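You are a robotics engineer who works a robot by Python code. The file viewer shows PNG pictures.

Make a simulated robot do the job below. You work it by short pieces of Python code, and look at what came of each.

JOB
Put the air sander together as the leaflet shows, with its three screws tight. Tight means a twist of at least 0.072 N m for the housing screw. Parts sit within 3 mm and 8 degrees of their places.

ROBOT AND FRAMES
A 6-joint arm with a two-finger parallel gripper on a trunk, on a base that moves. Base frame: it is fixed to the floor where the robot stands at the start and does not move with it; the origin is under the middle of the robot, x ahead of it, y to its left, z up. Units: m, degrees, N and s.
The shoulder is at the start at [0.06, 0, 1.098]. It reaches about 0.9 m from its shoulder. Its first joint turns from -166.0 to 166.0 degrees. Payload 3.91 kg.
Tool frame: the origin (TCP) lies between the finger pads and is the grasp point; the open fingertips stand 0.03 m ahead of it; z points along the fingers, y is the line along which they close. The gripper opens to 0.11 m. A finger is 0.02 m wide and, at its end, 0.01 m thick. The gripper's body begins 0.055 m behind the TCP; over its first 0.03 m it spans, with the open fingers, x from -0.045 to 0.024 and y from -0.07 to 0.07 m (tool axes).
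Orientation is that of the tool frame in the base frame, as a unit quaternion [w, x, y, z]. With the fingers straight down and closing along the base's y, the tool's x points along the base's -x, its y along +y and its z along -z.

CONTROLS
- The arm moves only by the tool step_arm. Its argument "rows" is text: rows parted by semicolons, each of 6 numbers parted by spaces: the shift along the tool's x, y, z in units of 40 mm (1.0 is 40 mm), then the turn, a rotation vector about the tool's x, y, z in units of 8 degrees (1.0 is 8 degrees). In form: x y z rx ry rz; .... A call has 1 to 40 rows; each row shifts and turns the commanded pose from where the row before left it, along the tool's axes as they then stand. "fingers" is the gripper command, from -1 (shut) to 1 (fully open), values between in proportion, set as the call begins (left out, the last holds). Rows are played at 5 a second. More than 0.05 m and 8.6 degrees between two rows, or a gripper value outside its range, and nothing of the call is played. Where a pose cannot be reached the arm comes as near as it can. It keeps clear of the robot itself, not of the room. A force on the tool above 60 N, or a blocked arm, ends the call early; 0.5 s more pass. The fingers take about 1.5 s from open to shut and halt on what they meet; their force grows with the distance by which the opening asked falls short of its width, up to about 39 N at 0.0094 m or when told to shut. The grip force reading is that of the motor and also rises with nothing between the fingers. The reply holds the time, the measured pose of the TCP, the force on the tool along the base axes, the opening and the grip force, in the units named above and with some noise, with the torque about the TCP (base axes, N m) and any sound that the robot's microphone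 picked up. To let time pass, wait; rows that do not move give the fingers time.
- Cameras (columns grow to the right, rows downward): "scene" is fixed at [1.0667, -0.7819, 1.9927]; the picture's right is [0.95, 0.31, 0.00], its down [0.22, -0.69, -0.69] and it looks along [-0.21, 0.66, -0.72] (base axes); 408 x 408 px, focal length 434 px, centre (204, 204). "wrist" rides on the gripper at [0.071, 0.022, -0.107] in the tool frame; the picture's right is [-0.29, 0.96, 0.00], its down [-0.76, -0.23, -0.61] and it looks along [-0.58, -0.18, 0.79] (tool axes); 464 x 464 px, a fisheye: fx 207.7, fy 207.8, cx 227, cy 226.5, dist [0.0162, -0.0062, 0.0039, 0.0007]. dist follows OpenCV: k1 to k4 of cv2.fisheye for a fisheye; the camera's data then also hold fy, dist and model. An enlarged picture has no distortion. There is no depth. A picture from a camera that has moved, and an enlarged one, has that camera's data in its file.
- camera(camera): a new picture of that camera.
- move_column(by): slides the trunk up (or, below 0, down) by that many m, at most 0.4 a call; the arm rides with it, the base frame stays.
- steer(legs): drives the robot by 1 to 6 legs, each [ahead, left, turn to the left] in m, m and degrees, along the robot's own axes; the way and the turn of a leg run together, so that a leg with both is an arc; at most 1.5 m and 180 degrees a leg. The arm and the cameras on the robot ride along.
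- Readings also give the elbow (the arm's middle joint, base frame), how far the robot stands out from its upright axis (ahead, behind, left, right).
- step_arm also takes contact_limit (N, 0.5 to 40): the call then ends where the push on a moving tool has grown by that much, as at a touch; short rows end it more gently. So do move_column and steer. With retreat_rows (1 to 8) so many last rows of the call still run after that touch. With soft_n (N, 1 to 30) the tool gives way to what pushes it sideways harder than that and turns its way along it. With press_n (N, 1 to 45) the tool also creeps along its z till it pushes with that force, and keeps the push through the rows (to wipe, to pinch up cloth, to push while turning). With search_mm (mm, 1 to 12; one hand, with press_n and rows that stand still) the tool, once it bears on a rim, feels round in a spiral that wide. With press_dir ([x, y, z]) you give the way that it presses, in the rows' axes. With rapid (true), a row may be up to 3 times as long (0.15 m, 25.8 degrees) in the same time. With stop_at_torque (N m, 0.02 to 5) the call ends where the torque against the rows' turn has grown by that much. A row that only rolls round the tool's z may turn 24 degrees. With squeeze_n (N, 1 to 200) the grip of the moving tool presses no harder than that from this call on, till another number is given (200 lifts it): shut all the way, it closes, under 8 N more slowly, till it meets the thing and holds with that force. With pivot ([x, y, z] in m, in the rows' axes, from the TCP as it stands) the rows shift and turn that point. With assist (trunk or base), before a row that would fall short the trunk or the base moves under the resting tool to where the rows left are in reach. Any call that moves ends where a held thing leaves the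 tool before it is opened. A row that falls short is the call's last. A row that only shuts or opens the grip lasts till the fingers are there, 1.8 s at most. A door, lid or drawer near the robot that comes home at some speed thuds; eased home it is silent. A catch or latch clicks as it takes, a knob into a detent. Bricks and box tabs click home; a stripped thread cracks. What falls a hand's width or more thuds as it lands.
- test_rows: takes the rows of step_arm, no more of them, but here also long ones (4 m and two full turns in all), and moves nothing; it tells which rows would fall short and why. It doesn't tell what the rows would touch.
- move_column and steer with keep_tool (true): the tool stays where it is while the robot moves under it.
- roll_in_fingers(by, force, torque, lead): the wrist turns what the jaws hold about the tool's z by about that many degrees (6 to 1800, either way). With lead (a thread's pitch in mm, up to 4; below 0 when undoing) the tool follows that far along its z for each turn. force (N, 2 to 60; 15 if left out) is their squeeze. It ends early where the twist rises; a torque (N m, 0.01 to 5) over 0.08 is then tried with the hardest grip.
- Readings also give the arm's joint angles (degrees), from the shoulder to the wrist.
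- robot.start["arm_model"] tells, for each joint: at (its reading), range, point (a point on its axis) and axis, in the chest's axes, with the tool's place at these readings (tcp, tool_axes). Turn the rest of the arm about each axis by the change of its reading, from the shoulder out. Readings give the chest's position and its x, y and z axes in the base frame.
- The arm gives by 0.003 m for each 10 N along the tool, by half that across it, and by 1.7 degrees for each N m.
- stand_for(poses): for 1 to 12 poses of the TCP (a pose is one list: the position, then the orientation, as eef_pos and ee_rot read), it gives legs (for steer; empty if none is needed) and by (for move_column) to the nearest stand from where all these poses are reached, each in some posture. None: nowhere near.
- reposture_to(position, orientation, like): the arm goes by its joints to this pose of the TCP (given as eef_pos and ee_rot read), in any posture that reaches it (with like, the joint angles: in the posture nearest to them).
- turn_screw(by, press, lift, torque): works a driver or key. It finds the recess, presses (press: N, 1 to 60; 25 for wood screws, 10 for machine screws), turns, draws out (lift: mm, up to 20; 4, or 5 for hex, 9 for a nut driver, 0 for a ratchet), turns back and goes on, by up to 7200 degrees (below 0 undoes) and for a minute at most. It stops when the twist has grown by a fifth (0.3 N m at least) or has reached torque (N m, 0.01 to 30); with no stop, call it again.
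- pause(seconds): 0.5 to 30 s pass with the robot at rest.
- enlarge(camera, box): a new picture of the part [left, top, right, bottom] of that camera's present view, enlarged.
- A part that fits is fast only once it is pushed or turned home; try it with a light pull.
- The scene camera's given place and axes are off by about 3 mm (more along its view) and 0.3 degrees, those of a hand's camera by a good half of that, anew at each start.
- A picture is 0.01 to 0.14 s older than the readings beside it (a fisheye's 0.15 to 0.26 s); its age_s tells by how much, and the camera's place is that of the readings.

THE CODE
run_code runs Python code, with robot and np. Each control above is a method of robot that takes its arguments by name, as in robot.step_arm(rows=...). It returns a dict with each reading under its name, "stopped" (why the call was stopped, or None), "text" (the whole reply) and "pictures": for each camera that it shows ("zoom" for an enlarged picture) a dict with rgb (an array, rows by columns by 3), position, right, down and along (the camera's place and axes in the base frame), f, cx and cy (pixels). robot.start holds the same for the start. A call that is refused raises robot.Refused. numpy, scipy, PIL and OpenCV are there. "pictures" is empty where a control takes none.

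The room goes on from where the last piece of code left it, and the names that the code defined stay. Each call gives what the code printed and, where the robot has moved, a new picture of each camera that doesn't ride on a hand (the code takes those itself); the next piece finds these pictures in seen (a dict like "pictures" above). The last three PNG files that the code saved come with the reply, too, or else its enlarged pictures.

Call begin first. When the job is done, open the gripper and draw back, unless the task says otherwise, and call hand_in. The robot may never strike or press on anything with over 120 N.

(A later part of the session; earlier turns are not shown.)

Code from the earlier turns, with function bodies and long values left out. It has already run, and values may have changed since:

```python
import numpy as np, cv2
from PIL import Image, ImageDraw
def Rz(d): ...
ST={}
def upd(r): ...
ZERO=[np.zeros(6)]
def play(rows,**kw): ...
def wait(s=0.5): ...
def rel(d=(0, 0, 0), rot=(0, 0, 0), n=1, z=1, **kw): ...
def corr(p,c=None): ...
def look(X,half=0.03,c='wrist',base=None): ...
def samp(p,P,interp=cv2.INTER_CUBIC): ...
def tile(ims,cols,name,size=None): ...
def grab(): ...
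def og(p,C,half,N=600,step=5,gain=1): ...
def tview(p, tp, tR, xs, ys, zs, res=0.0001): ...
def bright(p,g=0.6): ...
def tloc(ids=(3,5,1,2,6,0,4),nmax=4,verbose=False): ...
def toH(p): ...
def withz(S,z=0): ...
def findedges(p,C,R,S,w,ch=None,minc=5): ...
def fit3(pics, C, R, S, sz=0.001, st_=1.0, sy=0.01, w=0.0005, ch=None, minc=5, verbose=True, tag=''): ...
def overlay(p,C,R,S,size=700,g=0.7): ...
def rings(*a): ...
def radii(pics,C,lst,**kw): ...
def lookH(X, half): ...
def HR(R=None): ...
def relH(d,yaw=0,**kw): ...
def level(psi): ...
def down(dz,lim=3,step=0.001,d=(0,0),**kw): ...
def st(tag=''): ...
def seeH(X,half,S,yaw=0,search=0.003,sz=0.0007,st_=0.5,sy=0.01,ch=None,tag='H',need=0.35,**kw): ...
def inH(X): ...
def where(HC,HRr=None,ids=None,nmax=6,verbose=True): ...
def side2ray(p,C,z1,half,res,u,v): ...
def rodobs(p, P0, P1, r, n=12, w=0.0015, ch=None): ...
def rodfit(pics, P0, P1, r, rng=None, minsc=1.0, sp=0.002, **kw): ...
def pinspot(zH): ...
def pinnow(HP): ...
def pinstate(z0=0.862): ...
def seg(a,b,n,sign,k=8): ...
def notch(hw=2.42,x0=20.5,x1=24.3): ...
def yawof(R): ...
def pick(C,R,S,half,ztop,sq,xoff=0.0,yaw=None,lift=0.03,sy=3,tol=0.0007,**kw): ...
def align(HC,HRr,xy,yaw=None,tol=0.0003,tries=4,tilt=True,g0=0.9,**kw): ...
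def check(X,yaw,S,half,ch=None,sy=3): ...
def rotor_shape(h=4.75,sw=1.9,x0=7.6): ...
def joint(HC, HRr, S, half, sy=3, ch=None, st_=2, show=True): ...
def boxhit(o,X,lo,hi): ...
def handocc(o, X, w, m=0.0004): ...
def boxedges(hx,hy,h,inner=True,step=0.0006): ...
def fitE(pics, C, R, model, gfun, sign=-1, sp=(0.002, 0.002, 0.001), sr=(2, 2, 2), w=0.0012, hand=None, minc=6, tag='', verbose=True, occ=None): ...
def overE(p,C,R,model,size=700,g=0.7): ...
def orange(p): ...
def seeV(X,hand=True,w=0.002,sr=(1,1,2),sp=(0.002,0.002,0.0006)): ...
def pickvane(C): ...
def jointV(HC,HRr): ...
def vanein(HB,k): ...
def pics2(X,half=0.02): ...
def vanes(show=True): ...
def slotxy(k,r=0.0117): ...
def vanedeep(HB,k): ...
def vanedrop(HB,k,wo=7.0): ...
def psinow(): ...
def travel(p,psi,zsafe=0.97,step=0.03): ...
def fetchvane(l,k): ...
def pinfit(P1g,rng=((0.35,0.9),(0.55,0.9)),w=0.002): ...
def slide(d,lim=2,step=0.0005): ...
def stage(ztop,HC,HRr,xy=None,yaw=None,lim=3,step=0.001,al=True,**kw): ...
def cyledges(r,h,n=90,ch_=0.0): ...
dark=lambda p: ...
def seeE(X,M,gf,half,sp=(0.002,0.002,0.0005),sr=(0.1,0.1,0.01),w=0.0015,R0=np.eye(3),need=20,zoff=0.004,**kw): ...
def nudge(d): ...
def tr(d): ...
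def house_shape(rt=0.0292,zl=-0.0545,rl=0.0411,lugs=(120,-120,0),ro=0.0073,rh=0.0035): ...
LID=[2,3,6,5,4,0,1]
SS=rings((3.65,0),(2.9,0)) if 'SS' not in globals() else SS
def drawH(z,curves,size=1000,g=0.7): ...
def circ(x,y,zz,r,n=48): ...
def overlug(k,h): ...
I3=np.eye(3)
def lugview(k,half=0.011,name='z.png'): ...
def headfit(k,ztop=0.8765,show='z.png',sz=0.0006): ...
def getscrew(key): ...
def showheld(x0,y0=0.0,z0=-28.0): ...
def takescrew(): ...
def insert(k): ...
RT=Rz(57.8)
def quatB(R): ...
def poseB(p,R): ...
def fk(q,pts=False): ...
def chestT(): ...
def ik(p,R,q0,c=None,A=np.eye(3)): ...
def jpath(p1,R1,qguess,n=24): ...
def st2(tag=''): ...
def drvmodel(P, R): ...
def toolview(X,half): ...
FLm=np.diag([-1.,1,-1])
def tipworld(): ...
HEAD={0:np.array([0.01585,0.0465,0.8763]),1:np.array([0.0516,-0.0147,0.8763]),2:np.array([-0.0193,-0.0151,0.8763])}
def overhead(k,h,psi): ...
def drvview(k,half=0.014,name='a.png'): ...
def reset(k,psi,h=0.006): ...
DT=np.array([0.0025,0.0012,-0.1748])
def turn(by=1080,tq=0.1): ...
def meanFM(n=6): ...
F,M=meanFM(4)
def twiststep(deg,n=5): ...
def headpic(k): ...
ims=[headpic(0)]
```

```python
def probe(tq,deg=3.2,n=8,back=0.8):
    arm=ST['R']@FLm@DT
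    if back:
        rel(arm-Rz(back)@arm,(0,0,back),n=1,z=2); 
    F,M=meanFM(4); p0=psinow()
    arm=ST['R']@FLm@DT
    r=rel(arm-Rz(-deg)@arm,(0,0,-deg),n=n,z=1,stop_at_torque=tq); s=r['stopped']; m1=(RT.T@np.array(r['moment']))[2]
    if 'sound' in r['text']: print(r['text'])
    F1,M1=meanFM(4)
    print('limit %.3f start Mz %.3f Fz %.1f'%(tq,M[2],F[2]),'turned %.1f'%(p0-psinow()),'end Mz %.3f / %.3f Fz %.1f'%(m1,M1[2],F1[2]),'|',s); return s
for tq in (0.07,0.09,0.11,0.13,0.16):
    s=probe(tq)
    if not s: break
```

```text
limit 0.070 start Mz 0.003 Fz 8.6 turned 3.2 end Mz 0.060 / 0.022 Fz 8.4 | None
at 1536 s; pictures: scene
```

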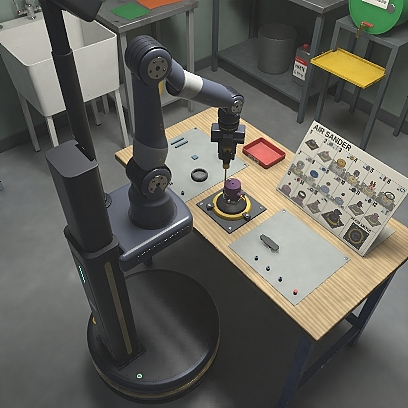

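```python
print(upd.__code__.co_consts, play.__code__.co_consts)
Ms=[]
for i in range(30):
    r=robot.pause(seconds=0.5); upd(r); Ms.append(RT.T@np.array(r['moment']))
Ms=np.array(Ms); print(np.round(Ms[:,2],2)); print(Ms.mean(0),Ms.std(0)); print(r['text'])
```

```text
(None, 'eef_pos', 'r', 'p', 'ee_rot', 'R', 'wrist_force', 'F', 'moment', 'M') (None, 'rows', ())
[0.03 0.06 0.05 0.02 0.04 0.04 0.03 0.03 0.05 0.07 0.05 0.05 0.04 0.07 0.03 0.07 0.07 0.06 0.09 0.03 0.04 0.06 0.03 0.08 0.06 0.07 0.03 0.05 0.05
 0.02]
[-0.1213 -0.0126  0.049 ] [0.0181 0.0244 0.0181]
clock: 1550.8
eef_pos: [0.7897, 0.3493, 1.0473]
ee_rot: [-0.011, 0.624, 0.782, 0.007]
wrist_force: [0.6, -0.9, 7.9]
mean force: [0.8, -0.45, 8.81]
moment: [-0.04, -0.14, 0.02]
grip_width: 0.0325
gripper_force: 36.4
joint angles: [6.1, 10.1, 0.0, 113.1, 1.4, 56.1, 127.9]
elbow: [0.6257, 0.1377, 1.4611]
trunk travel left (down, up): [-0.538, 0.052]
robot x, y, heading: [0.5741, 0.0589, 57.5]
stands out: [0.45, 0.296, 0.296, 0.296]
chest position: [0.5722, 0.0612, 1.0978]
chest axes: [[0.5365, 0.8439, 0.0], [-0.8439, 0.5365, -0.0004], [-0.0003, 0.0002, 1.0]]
at 1551 s; pictures: scene
```

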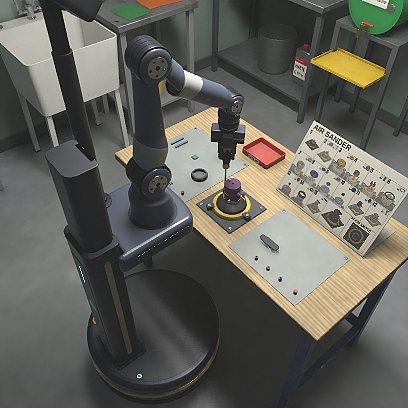

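```python
known=('clock','eef_pos','ee_rot','wrist_force','moment','grip_width','gripper_force','joint angles','elbow','trunk','robot x','stands out','chest','mean force')
def extra(r):
    e=[l for l in r['text'].split('\n') if not l.startswith(known)]
    if e: print('  >>',e)
def meanFM(n=6):
    Fs=[];Ms=[]
    for i in range(n):
        r=robot.pause(seconds=0.5); upd(r); extra(r); Fs.append(r['mean force']); Ms.append(r['moment'])
    return RT.T@np.mean(Fs,0),RT.T@np.mean(Ms,0)
def slowstep(deg,nrow=4,n=8):
    arm=ST['R']@FLm@DT
    r=rel(arm-Rz(-deg)@arm,(0,0,-deg),n=nrow,z=0); extra(r)
    F,M=meanFM(n); print('psi %.1f'%psinow(),'j7',ST['r']['joint angles'][6],'F',np.round(F,1),'M',np.round(M,3)); return M[2]
for i in range(8): m=slowstep(1.0)
```

```text
>> ["joints allow a turn about the tool's z of: [40.0, -300.0]"]
psi -135.9 j7 128.4 F [ 0.1 -0.2 10.9] M [-0.011 -0.015  0.038]
  >> ["joints allow a turn about the tool's z of: [40.0, -300.0]"]
psi -136.9 j7 130.0 F [ 0.1 -0.8  8.5] M [-0.149 -0.019  0.059]
  >> ["joints allow a turn about the tool's z of: [40.0, -300.0]"]
psi -137.6 j7 131.2 F [-0.1 -0.7  8.5] M [-0.134  0.004  0.037]
  >> ["joints allow a turn about the tool's z of: [40.0, -300.0]"]
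psi -139.0 j7 132.7 F [ 0.  -0.6  8.6] M [-0.12   0.008  0.027]
  >> ["joints allow a turn about the tool's z of: [40.0, -300.0]"]
psi -139.9 j7 132.5 F [ 0.4 -0.3  8.5] M [-0.065 -0.078  0.01 ]
  >> ["joints allow a turn about the tool's z of: [30.0, -300.0]"]
psi -140.8 j7 134.2 F [ 0.4 -0.7  8.7] M [-0.142 -0.038  0.03 ]
  >> ["joints allow a turn about the tool's z of: [30.0, -300.0]"]
psi -141.6 j7 134.5 F [ 0.2 -0.4  8.4] M [-0.054 -0.065  0.05 ]
  >> ["joints allow a turn about the tool's z of: [30.0, -300.0]"]
psi -142.5 j7 136.2 F [ 0.3 -0.7  8.6] M [-0.127 -0.047  0.044]
at 1592 s; pictures: scene
```

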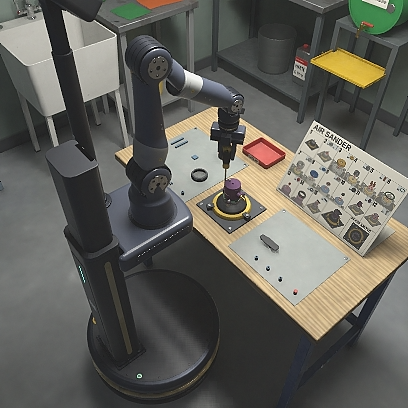

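```python
r=down(-0.009,lim=15,step=0.001); extra(r); wait(); st()
X,Rw=reset(0,0)
z,s=drvview(0,name='b.png')
ims=[headpic(0)]
r=turn(360,0.1)
F,M=meanFM(8); print(F,M)
ims.append(headpic(0)); tile(ims,2,'c.png',600)
z,s=drvview(0)
```

```text
>> ["joints allow a turn about the tool's z of: [30.0, -300.0]"]
Traceback (most recent call last):
  File "code168", line 2, in <module>
    r=down(-0.009,lim=15,step=0.001); extra(r); wait(); st()
                                                        ~~^^
AttributeError: 'NoneType' object has no attribute 'split'
at 1595 s; pictures: scene
```

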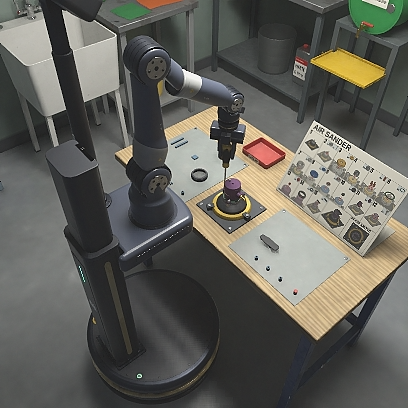

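```python
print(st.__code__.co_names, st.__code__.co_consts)
def extra(r):
    return ' | '.join(l for l in r['text'].split('\n') if not l.startswith(known+('joints allow',)))
def pex(r):
    e=extra(r)
    if e: print('  >>',e)
def meanFM(n=6):
    Fs=[];Ms=[]
    for i in range(n):
        r=robot.pause(seconds=0.5); upd(r); pex(r); Fs.append(r['mean force']); Ms.append(r['moment'])
    return RT.T@np.mean(Fs,0),RT.T@np.mean(Ms,0)
def slowstep(deg,nrow=4,n=8):
    arm=ST['R']@FLm@DT
    r=rel(arm-Rz(-deg)@arm,(0,0,-deg),n=nrow,z=0); pex(r)
    F,M=meanFM(n); print('psi %.1f'%psinow(),'j7',ST['r']['joint angles'][6],'F',np.round(F,1),'M',np.round(M,3)); return M[2]
st()
X,Rw=reset(0,0)
F,M=meanFM(12); print('free air',F,M)
z,s=drvview(0,name='b.png')
ims=[headpic(0)]
r=turn(360,0.1)
F,M=meanFM(8); print(F,M)
ims.append(headpic(0)); tile(ims,2,'c.png',600)
z,s=drvview(0)
```

```text
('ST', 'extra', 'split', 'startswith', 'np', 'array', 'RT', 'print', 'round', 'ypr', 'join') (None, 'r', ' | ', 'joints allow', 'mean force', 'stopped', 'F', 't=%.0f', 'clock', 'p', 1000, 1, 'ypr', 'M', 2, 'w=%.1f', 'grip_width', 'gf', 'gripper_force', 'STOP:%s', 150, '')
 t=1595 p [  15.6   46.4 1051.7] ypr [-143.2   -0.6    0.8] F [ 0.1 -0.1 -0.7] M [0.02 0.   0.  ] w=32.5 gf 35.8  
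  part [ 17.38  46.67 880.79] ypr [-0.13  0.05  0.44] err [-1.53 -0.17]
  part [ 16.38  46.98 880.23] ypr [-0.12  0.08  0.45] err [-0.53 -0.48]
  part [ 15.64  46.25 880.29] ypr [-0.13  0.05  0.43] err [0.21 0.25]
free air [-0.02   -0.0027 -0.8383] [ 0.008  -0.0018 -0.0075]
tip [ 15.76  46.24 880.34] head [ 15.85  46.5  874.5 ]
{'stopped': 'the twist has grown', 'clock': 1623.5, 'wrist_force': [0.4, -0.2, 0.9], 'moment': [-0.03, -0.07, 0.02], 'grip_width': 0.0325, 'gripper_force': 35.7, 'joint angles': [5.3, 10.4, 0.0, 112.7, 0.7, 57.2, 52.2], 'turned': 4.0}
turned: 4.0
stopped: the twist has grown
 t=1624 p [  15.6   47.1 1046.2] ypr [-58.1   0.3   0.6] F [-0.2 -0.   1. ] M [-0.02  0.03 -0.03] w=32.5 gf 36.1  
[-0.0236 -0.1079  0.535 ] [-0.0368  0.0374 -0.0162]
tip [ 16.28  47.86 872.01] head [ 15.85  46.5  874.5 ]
at 1628 s; pictures: scene, b.png, c.png, a.png
```

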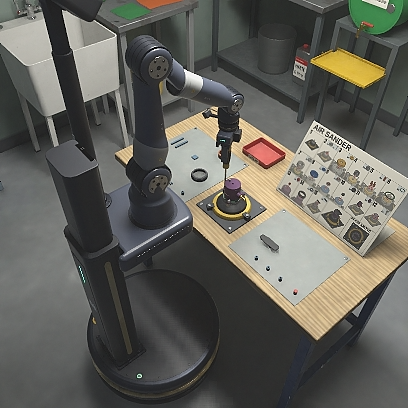

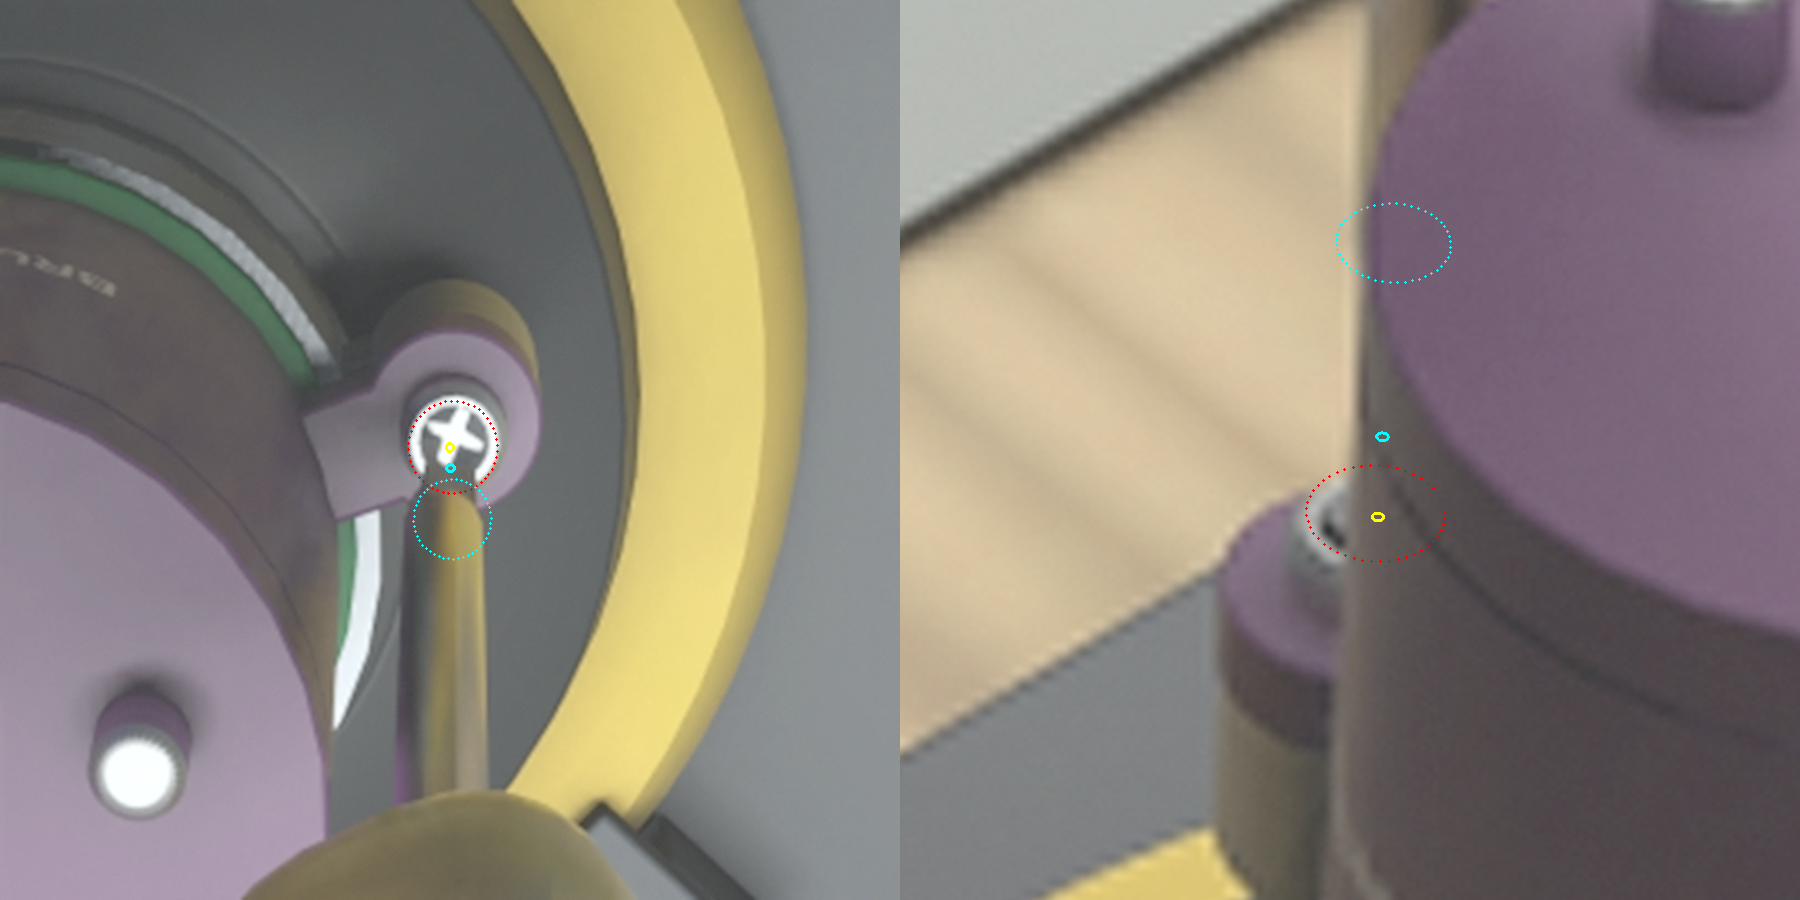

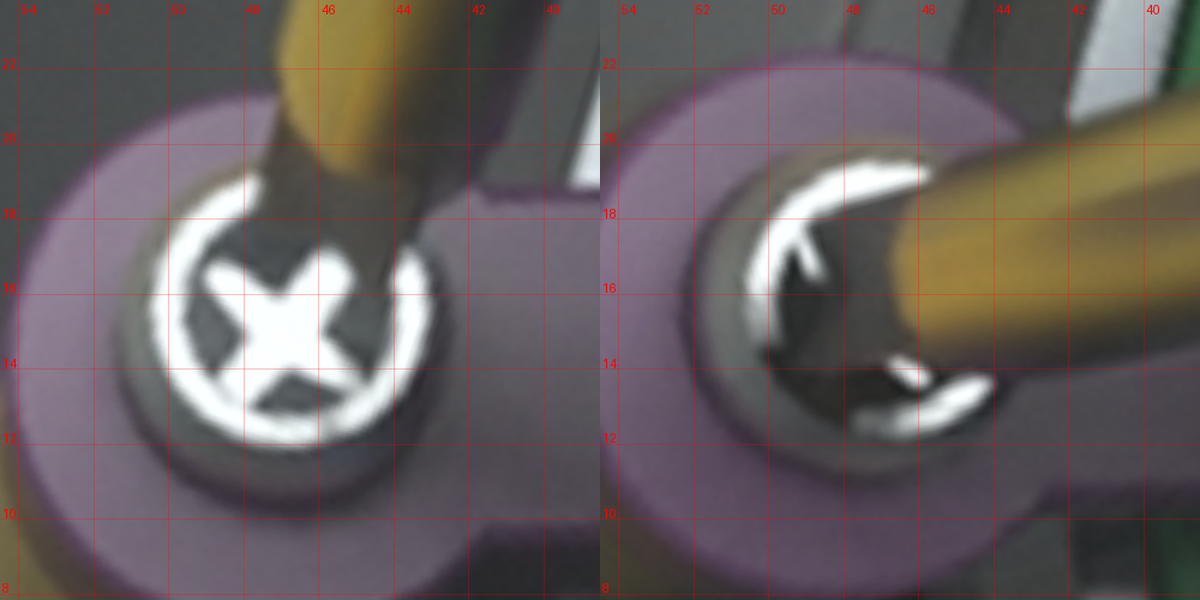

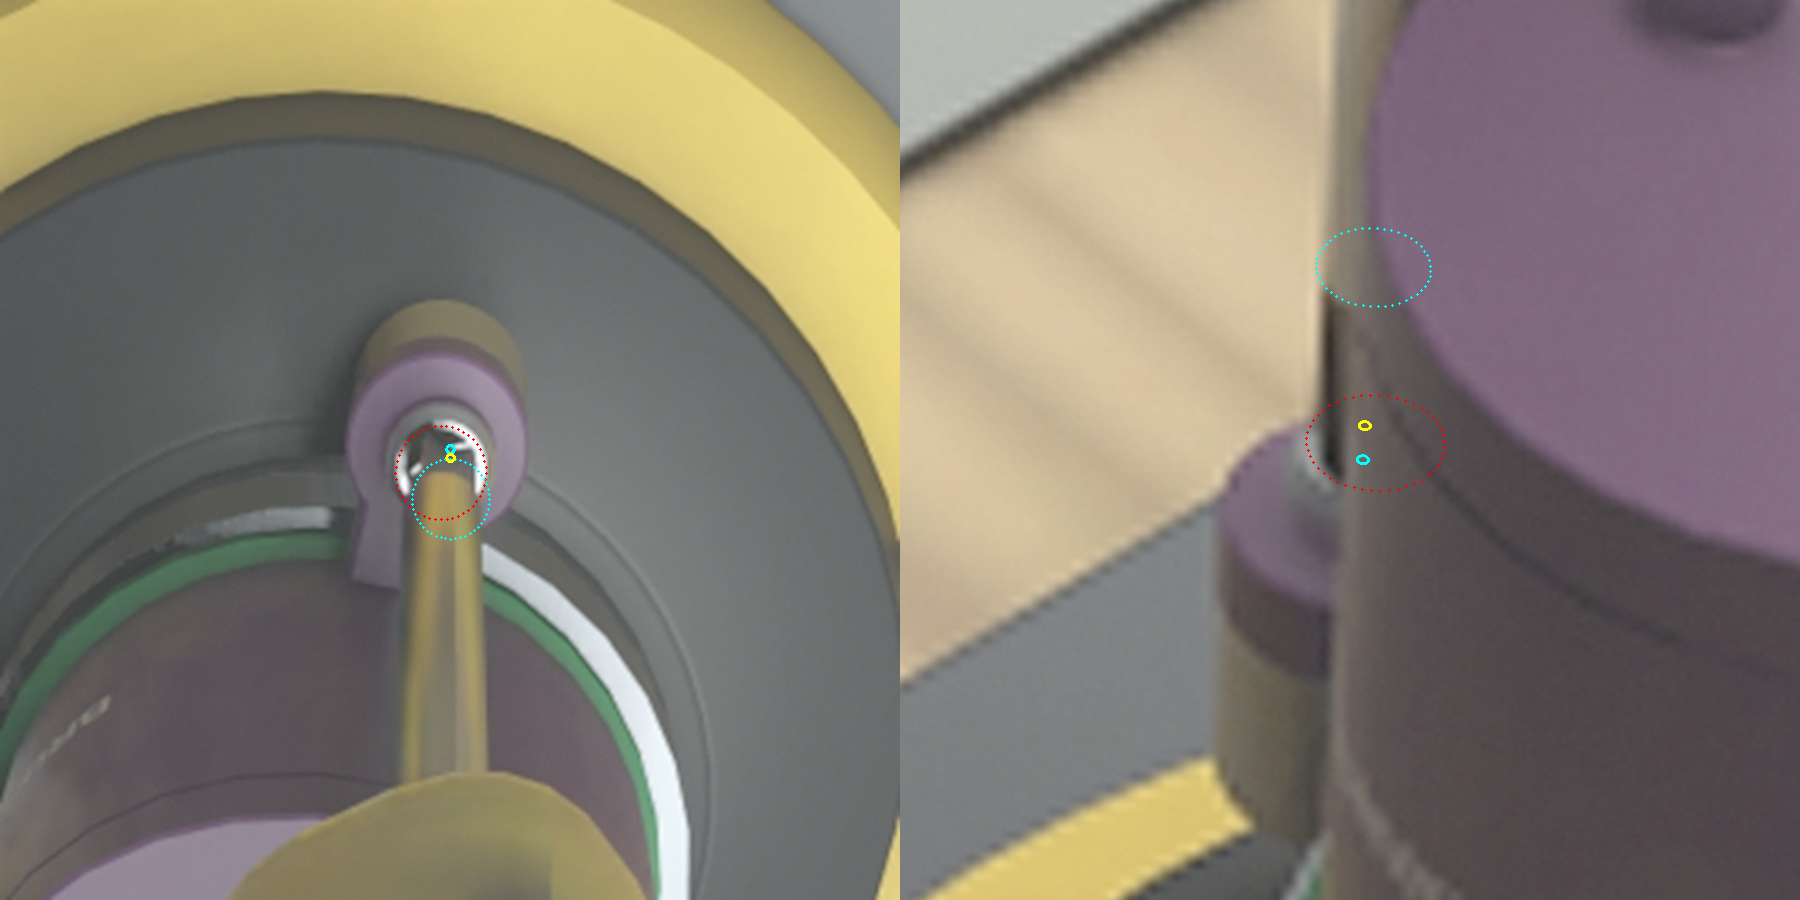

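```python
def twiststep(deg,n=6):
    arm=ST['R']@FLm@DT; d=arm-Rz(-deg)@arm
    r=rel(d,(0,0,-deg),n=1,z=2,press_n=10); pex(r)
    F,M=meanFM(n)
    print('psi %.1f'%psinow(),'z %.1f'%(ST['p'][2]*1000),'F',np.round(F,1),'Mz %.3f'%M[2]); return M[2]
r=play(ZERO*6,press_n=10); pex(r)
ms=[]
for i in range(6):
    ms.append(twiststep(3))
    if ms[-1]>0.09: break
```

```text
psi -60.9 z 1046.2 F [-0.3  0.3  8.8] Mz 0.003
psi -63.9 z 1046.2 F [-0.4  0.2  8.7] Mz 0.078
psi -67.0 z 1047.2 F [-0.6 -0.1  8.7] Mz 0.023
psi -70.0 z 1046.9 F [0.  0.2 8.3] Mz 0.012
psi -73.0 z 1046.9 F [-0.   0.4  8.2] Mz 0.038
psi -75.9 z 1047.3 F [-0.3  0.1  8.7] Mz 0.060
at 1654 s; pictures: scene
```

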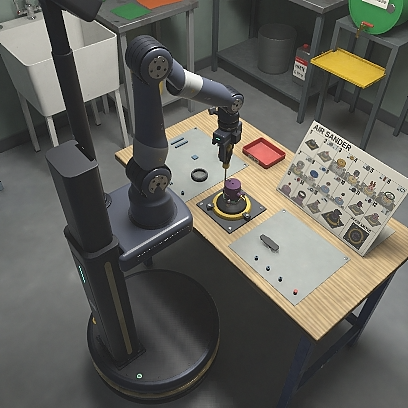

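```python
r=down(-0.009,lim=15,step=0.001); pex(r); wait(); st()
X,Rw=reset(0,0,h=0.012)
im=headpic(0); tile([ims[0],im],2,'c.png',700)
z,s=drvview(0)
```

```text
>> stopped in row 10: the force on the tool changed by as much as was asked; the commanded pose now lies on the row's line, as far along as the tool got
 t=1657 p [  15.4   47.5 1046. ] ypr [-75.7   0.    0.6] F [ 0.4  0.4 -2.9] M [ 0.07 -0.02  0.04] w=32.5 gf 36.3  
  part [ 15.75  47.23 886.78] ypr [-0.34  0.08 -0.09] err [ 0.1  -0.73]
  part [ 16.05  46.62 886.4 ] ypr [ 0.07 -0.12  0.06] err [-0.2  -0.12]
tip [ 16.05  46.62 886.4 ] head [ 15.85  46.5  874.5 ]
at 1664 s; pictures: scene, c.png, a.png
```

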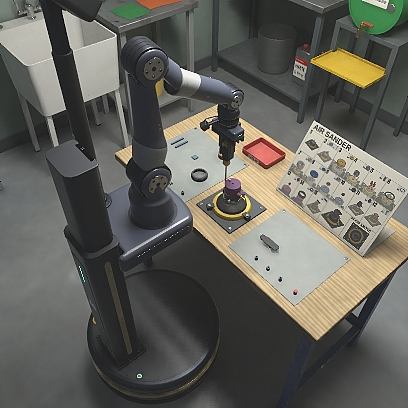

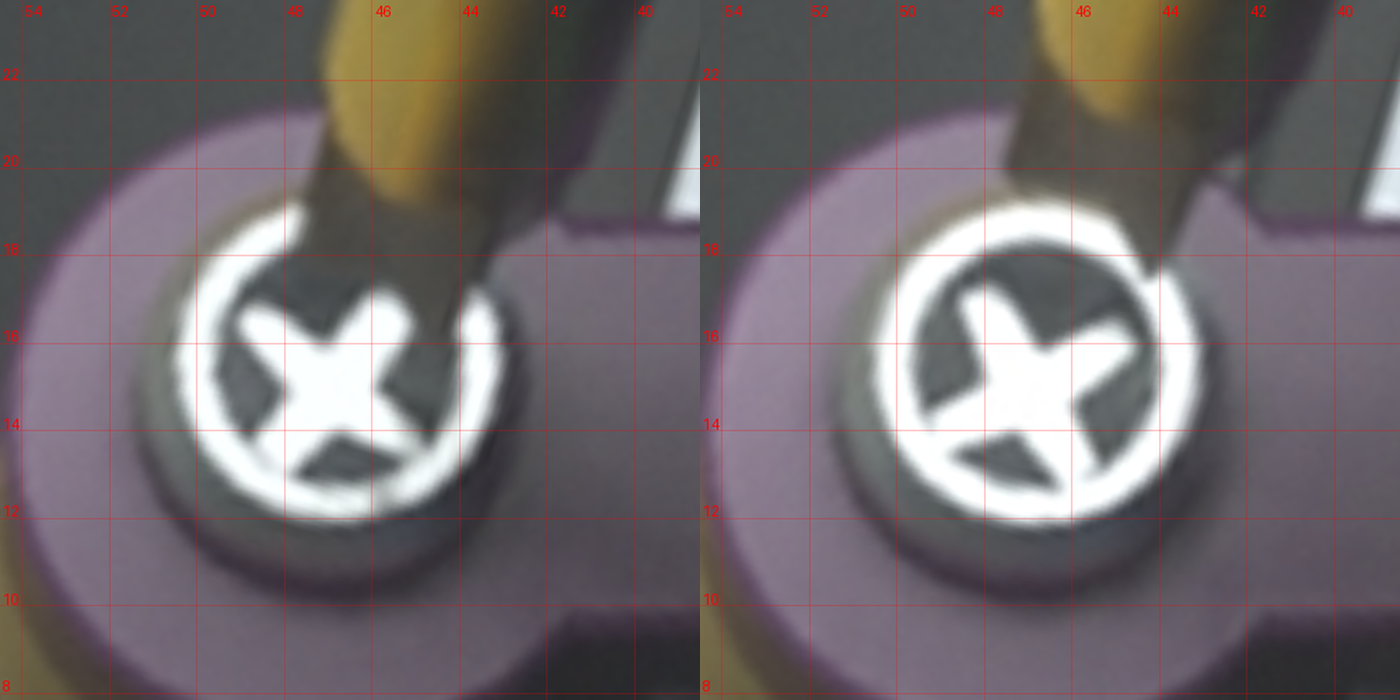

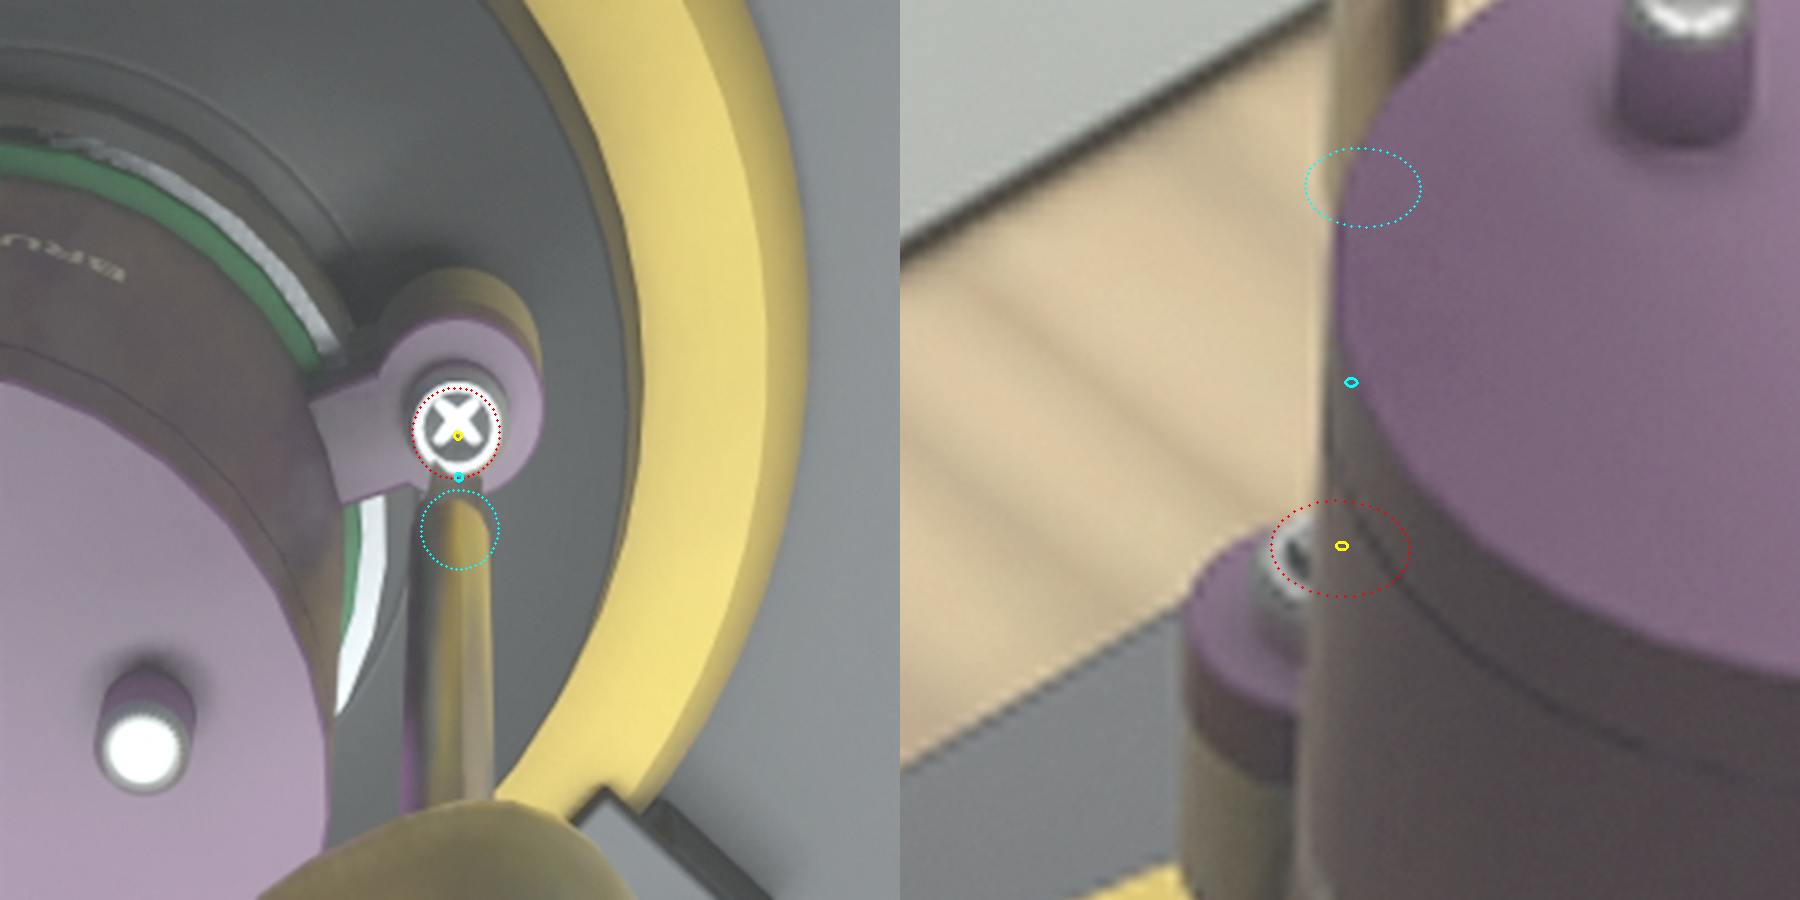

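```python
DT=np.array([0.0030,0.0005,-0.1745])
r=down(-0.062,lim=6,step=0.006); wait(); st()
travel(overhead(2,0.075,0),0,zsafe=1.122); wait(1); st()
X,Rw=align(DT,I3,HEAD[2],tilt=False,tol=0.0006)
r=down(X[2]-HEAD[2][2]-0.012,lim=3,step=0.004); wait(1); st(str(r['stopped'])[:20])
X,Rw=reset(2,0,h=0.007)
z,s=drvview(2)
```

```text
t=1668 p [  13.8   44.4 1123.3] ypr [-0.  -0.2  0. ] F [ 0.  -0.1 -0.7] M [-0.01  0.03  0.01] w=32.5 gf 36.3  
 t=1671 p [ -20.6  -13.8 1124.5] ypr [-0.   0.2 -0. ] F [-0.  -0.  -0.8] M [-0.    0.04  0.  ] w=32.5 gf 36.5  
  part [-18.37 -14.56 950.47] ypr [0.06 0.16 0.02] err [-0.93 -0.54]
  part [-18.94 -14.59 950.76] ypr [0.06 0.16 0.02] err [-0.36 -0.51]
  part [-19.37 -14.3  950.48] ypr [0.06 0.14 0.02] err [ 0.07 -0.8 ]
  part [-19.05 -15.07 950.68] ypr [0.07 0.16 0.05] err [-0.25 -0.03]
None t=1680 p [ -22.3  -16.4 1061.3] ypr [-0.   0.2 -0. ] F [-0.  -0.  -0.5] M [-0.02 -0.02  0.01] w=32.5 gf 35.7  
  part [-18.69 -15.41 883.4 ] ypr [ 0.05  0.12 -0.04] err [-0.61  0.31]
  part [-18.87 -15.38 883.26] ypr [ 0.05  0.12 -0.04] err [-0.43  0.28]
tip [-18.87 -15.37 883.27] head [-19.3 -15.1 876.3]
at 1683 s; pictures: scene, a.png
```

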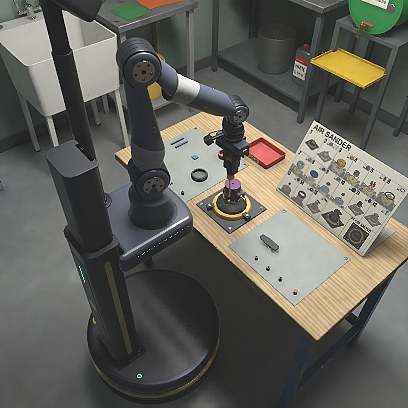

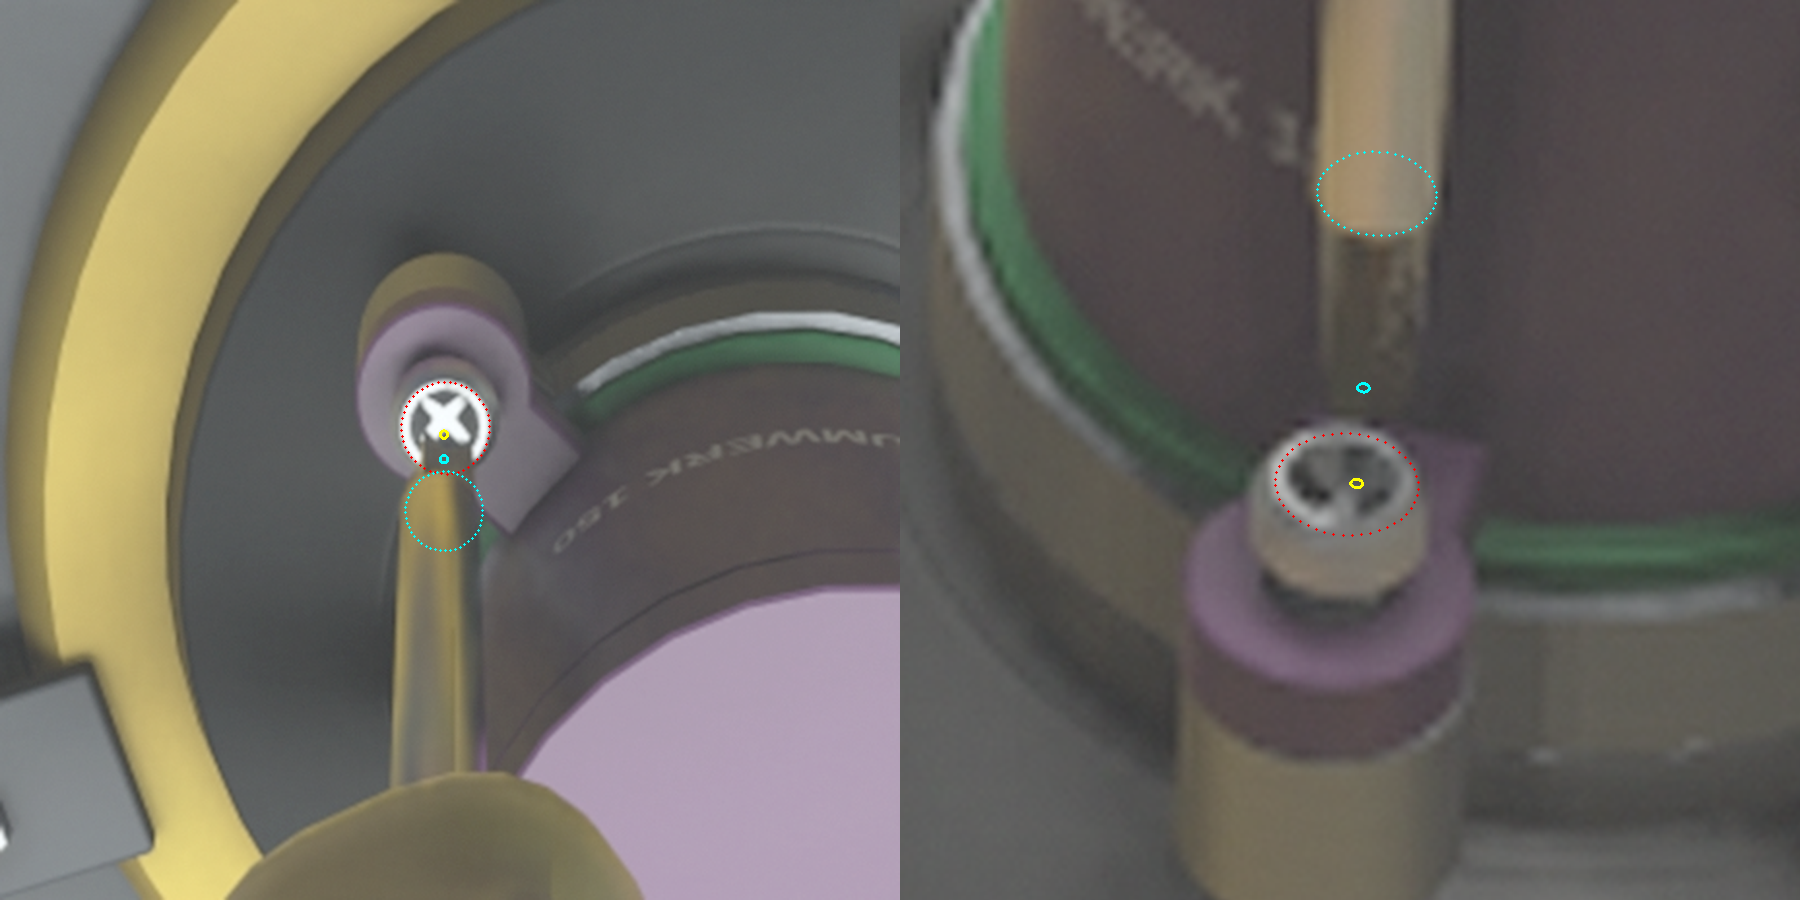

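```python
def turn(by=1080,tq=0.1):
    r=robot.turn_screw(by=by,press=10,lift=4,torque=tq); upd(r); print('  >>',extra(r)); wait(); st(); return r
def outbit(h=0.009):
    r=rel((0,0,h),n=5); pex(r); wait()
def sceneHead(k):
    s=look(HEAD[k]*[1,1,0]+[0,0,0.872],0.04,'scene'); return Image.fromarray(bright(s,0.7)['rgb']).resize((1632,1632),Image.LANCZOS).crop((566,566,1066,1066))
SH2=[sceneHead(2)]
tot2=0
r=turn(540,0.06); tot2+=r['turned']; SH2.append(sceneHead(2))
if not r['stopped']:
    HEAD[2][2]=0.8752; outbit(0.003); reset(2,0)
    r=turn(540,0.06); tot2+=r['turned']; SH2.append(sceneHead(2))
print(tot2); tile(SH2,3,'c.png',500)
```

```text
>> turned: 538.0
 t=1731 p [ -19.3  -16.3 1051.6] ypr [-41.1   0.9   1. ] F [-0.1 -0.1 -1.3] M [-0.03  0.01 -0.01] w=32.5 gf 36.2  
  part [-19.58 -15.29 880.93] ypr [ 0.12  0.2  -0.25] err [0.28 0.19]
  >> turned: 538.0
 t=1782 p [ -20.3  -16.8 1048. ] ypr [-62.7   0.4   1.4] F [-0.2  0.1 -0.6] M [-0.01  0.   -0.02] w=32.5 gf 35.0  
1076.0
at 1782 s; pictures: scene, c.png
```

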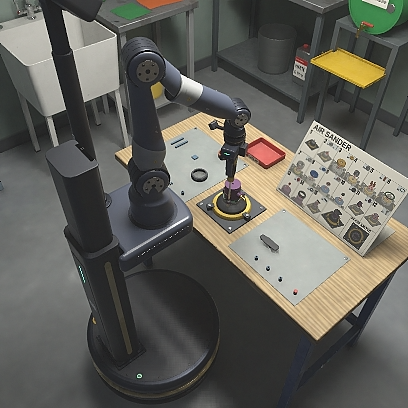

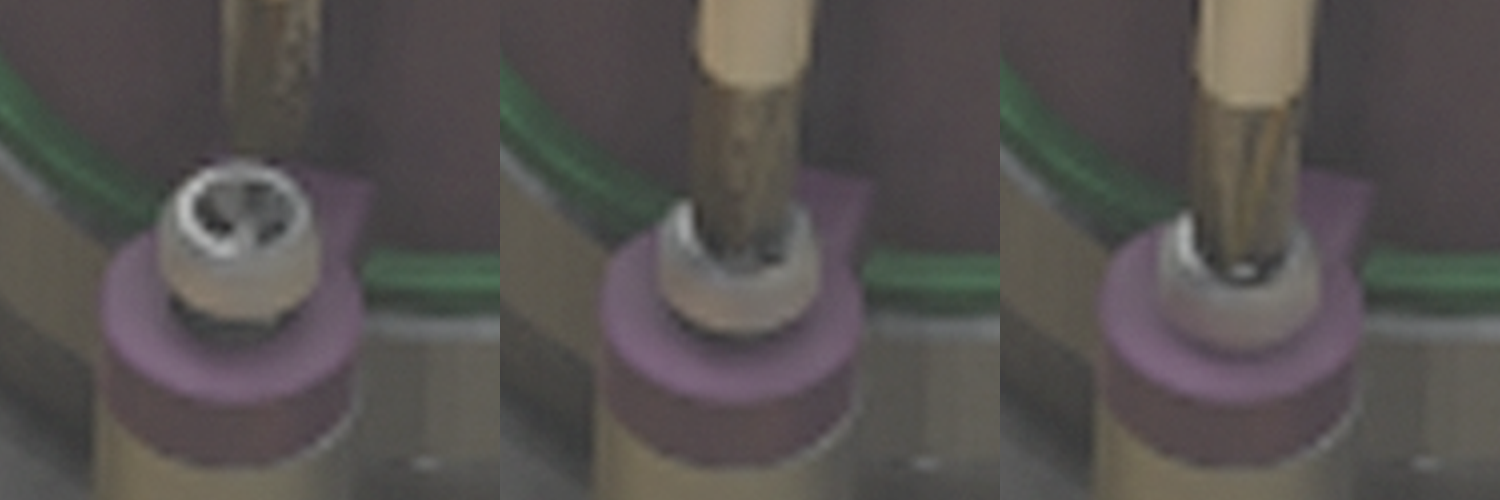

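```python
def recess(k):
    # angle of the cross, clockwise from ahead, mod 90
    tloc(LID,6); z=corr(look(HEAD[k],0.008,base=ST['b']),ST['c'])
    C,R=fit3([z],HEAD[k],np.eye(3),SS,sz=0.0002,st_=0.1,verbose=False)
    th=np.radians(np.arange(0,360,3.)); best=None
    # the recess's floor lies lower than the rim
    for dz in (0.0015,0.002,0.0025,0.003):
        v=0
        for rr in (0.0014,0.0017,0.002):
            P=C+np.stack([rr*np.cos(th),-rr*np.sin(th),-dz+0*th],1); v=v+np.asarray(samp(z,P[None]),float)[0].mean(-1)
        c=(v*np.exp(4j*th)).mean()
        if best is None or abs(c)>abs(best): best=c
    a=np.degrees(np.angle(best))/4%90
    print('  recess %d at %.1f deg (strength %.0f)'%(k,a,abs(best)),np.round(C*1000,2)); return a,og(z,HEAD[k],0.008,400,2)
HEAD[2][2]=0.8738; ims=[]; LOG2=[]
outbit(0.005); reset(2,0,h=0.0095)
for tq in (0.06,0.08,0.10):
    r=turn(540,tq); outbit(0.009); reset(2,0,h=0.0095); a,im=recess(2); ims.append(im); LOG2.append((tq,r['turned'],r['stopped'],a))
    if not r['stopped'] or 'crack' in r['text']: break
print(LOG2); ims.append(sceneHead(2)); tile(ims,4,'c.png',450)
```

```text
part [-19.12 -14.69 883.56] ypr [-0.08  0.16  0.06] err [-0.18 -0.41]
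  >> turned: 395.0 | stopped: the twist has grown
 t=1824 p [ -20.   -16.5 1046. ] ypr [-111.9   -0.8    1. ] F [-0.3  0.3  0.6] M [-0.03  0.01  0.01] w=32.5 gf 35.3  
  part [-17.82 -13.96 883.14] ypr [-0.51 -0.17  0.39] err [-1.48 -1.14]
  part [-19.12 -13.9  882.81] ypr [-0.51 -0.17  0.41] err [-0.18 -1.2 ]
  part [-19.57 -15.06 882.6 ] ypr [-0.53 -0.18  0.41] err [ 0.27 -0.04]
  recess 2 at 10.5 deg (strength 132) [-19.54 -15.09 873.85]
  >> turned: 5.0 | stopped: the twist has grown
 t=1847 p [ -19.1  -15.8 1047.5] ypr [-33.8   1.    0.5] F [ 0.  -0.1  0.7] M [-0.02 -0.    0.  ] w=32.5 gf 35.3  
  part [-18.63 -15.26 883.7 ] ypr [0.19 0.17 0.04] err [-0.67  0.16]
  part [-19.18 -14.45 883.4 ] ypr [0.19 0.17 0.05] err [-0.12 -0.65]
  part [-19.77 -14.82 883.19] ypr [0.18 0.18 0.03] err [ 0.47 -0.28]
  recess 2 at 20.0 deg (strength 116) [-19.5  -15.07 873.83]
  >> turned: 4.0 | stopped: the twist has grown
 t=1868 p [ -18.3  -14.8 1047.3] ypr [-45.2   0.6   0.4] F [-0.1  0.2  0.5] M [-0.04  0.05 -0.04] w=32.4 gf 35.5  
  part [-18.97 -15.08 883.58] ypr [ 0.1   0.14 -0.02] err [-0.33 -0.02]
  recess 2 at 37.6 deg (strength 133) [-19.55 -15.04 873.78]
[(0.06, 395.0, 'the twist has grown', np.float64(10.53110417139351)), (0.08, 5.0, 'the twist has grown', np.float64(20.043185865696163)), (0.1, 4.0, 'the twist has grown', np.float64(37.57093126190379))]
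at 1874 s; pictures: scene, c.png
```

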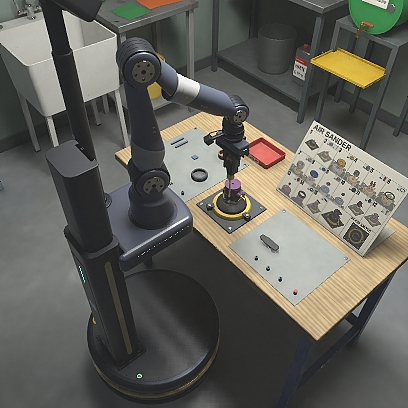

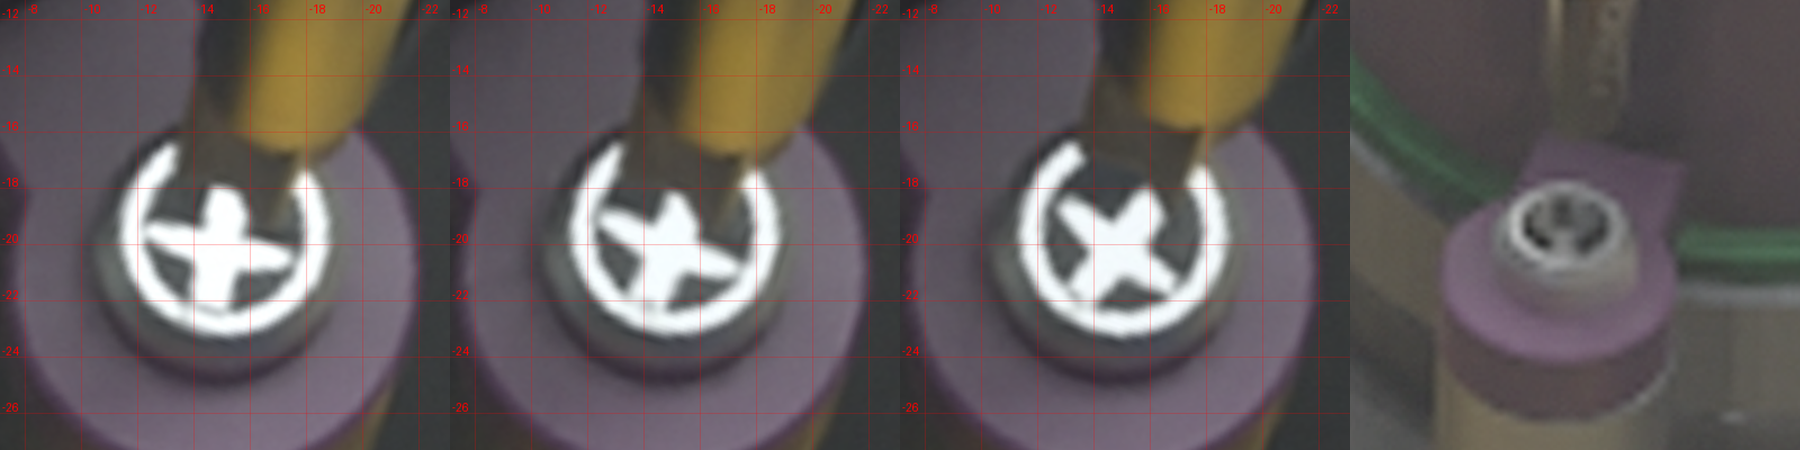

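```python
def setbit(k,a):
    psi=(-11-a+45)%90-45
    if psi<-20: psi+=90
    reset(k,psi,h=0.004)
    r=down(0.0075,lim=5,step=0.0005); pex(r); wait()
    r=play(ZERO*6,press_n=10); pex(r); wait()
    X,Rw=where(DT,I3,verbose=False); st(); print('tip',np.round(X*1000,2)); return X
def fastprobe(tq,deg=6,n=2):
    arm=ST['R']@FLm@DT; p0=psinow()
    r=rel(arm-Rz(-deg)@arm,(0,0,-deg),n=n,z=3,stop_at_torque=tq); e=extra(r)
    F,M=meanFM(4); print('limit %.2f asked %.0f in %d rows: turned %.1f rest Mz %.3f Fz %.1f |'%(tq,deg,n,p0-psinow(),M[2],F[2]),e[:150]); return r['stopped']
X=setbit(2,37.6)
z,s=drvview(2)
```

```text
part [-19.92 -15.01 877.84] ypr [41.56 -0.03  0.23] err [ 0.62 -0.09]
  part [-19.06 -15.41 877.25] ypr [41.54 -0.04  0.27] err [-0.24  0.31]
  >> stopped in row 14: the force on the tool changed by as much as was asked; the commanded pose now lies on the row's line, as far along as the tool got
 t=1884 p [ -20.9  -19.  1046.1] ypr [41.4 -0.   0.3] F [-1.3  1.6  8.8] M [0.24 0.2  0.05] w=32.4 gf 35.6  
tip [-19.49 -14.72 872.24]
tip [-19.49 -14.72 872.24] head [-19.3 -15.1 873.8]
at 1884 s; pictures: scene, a.png
```

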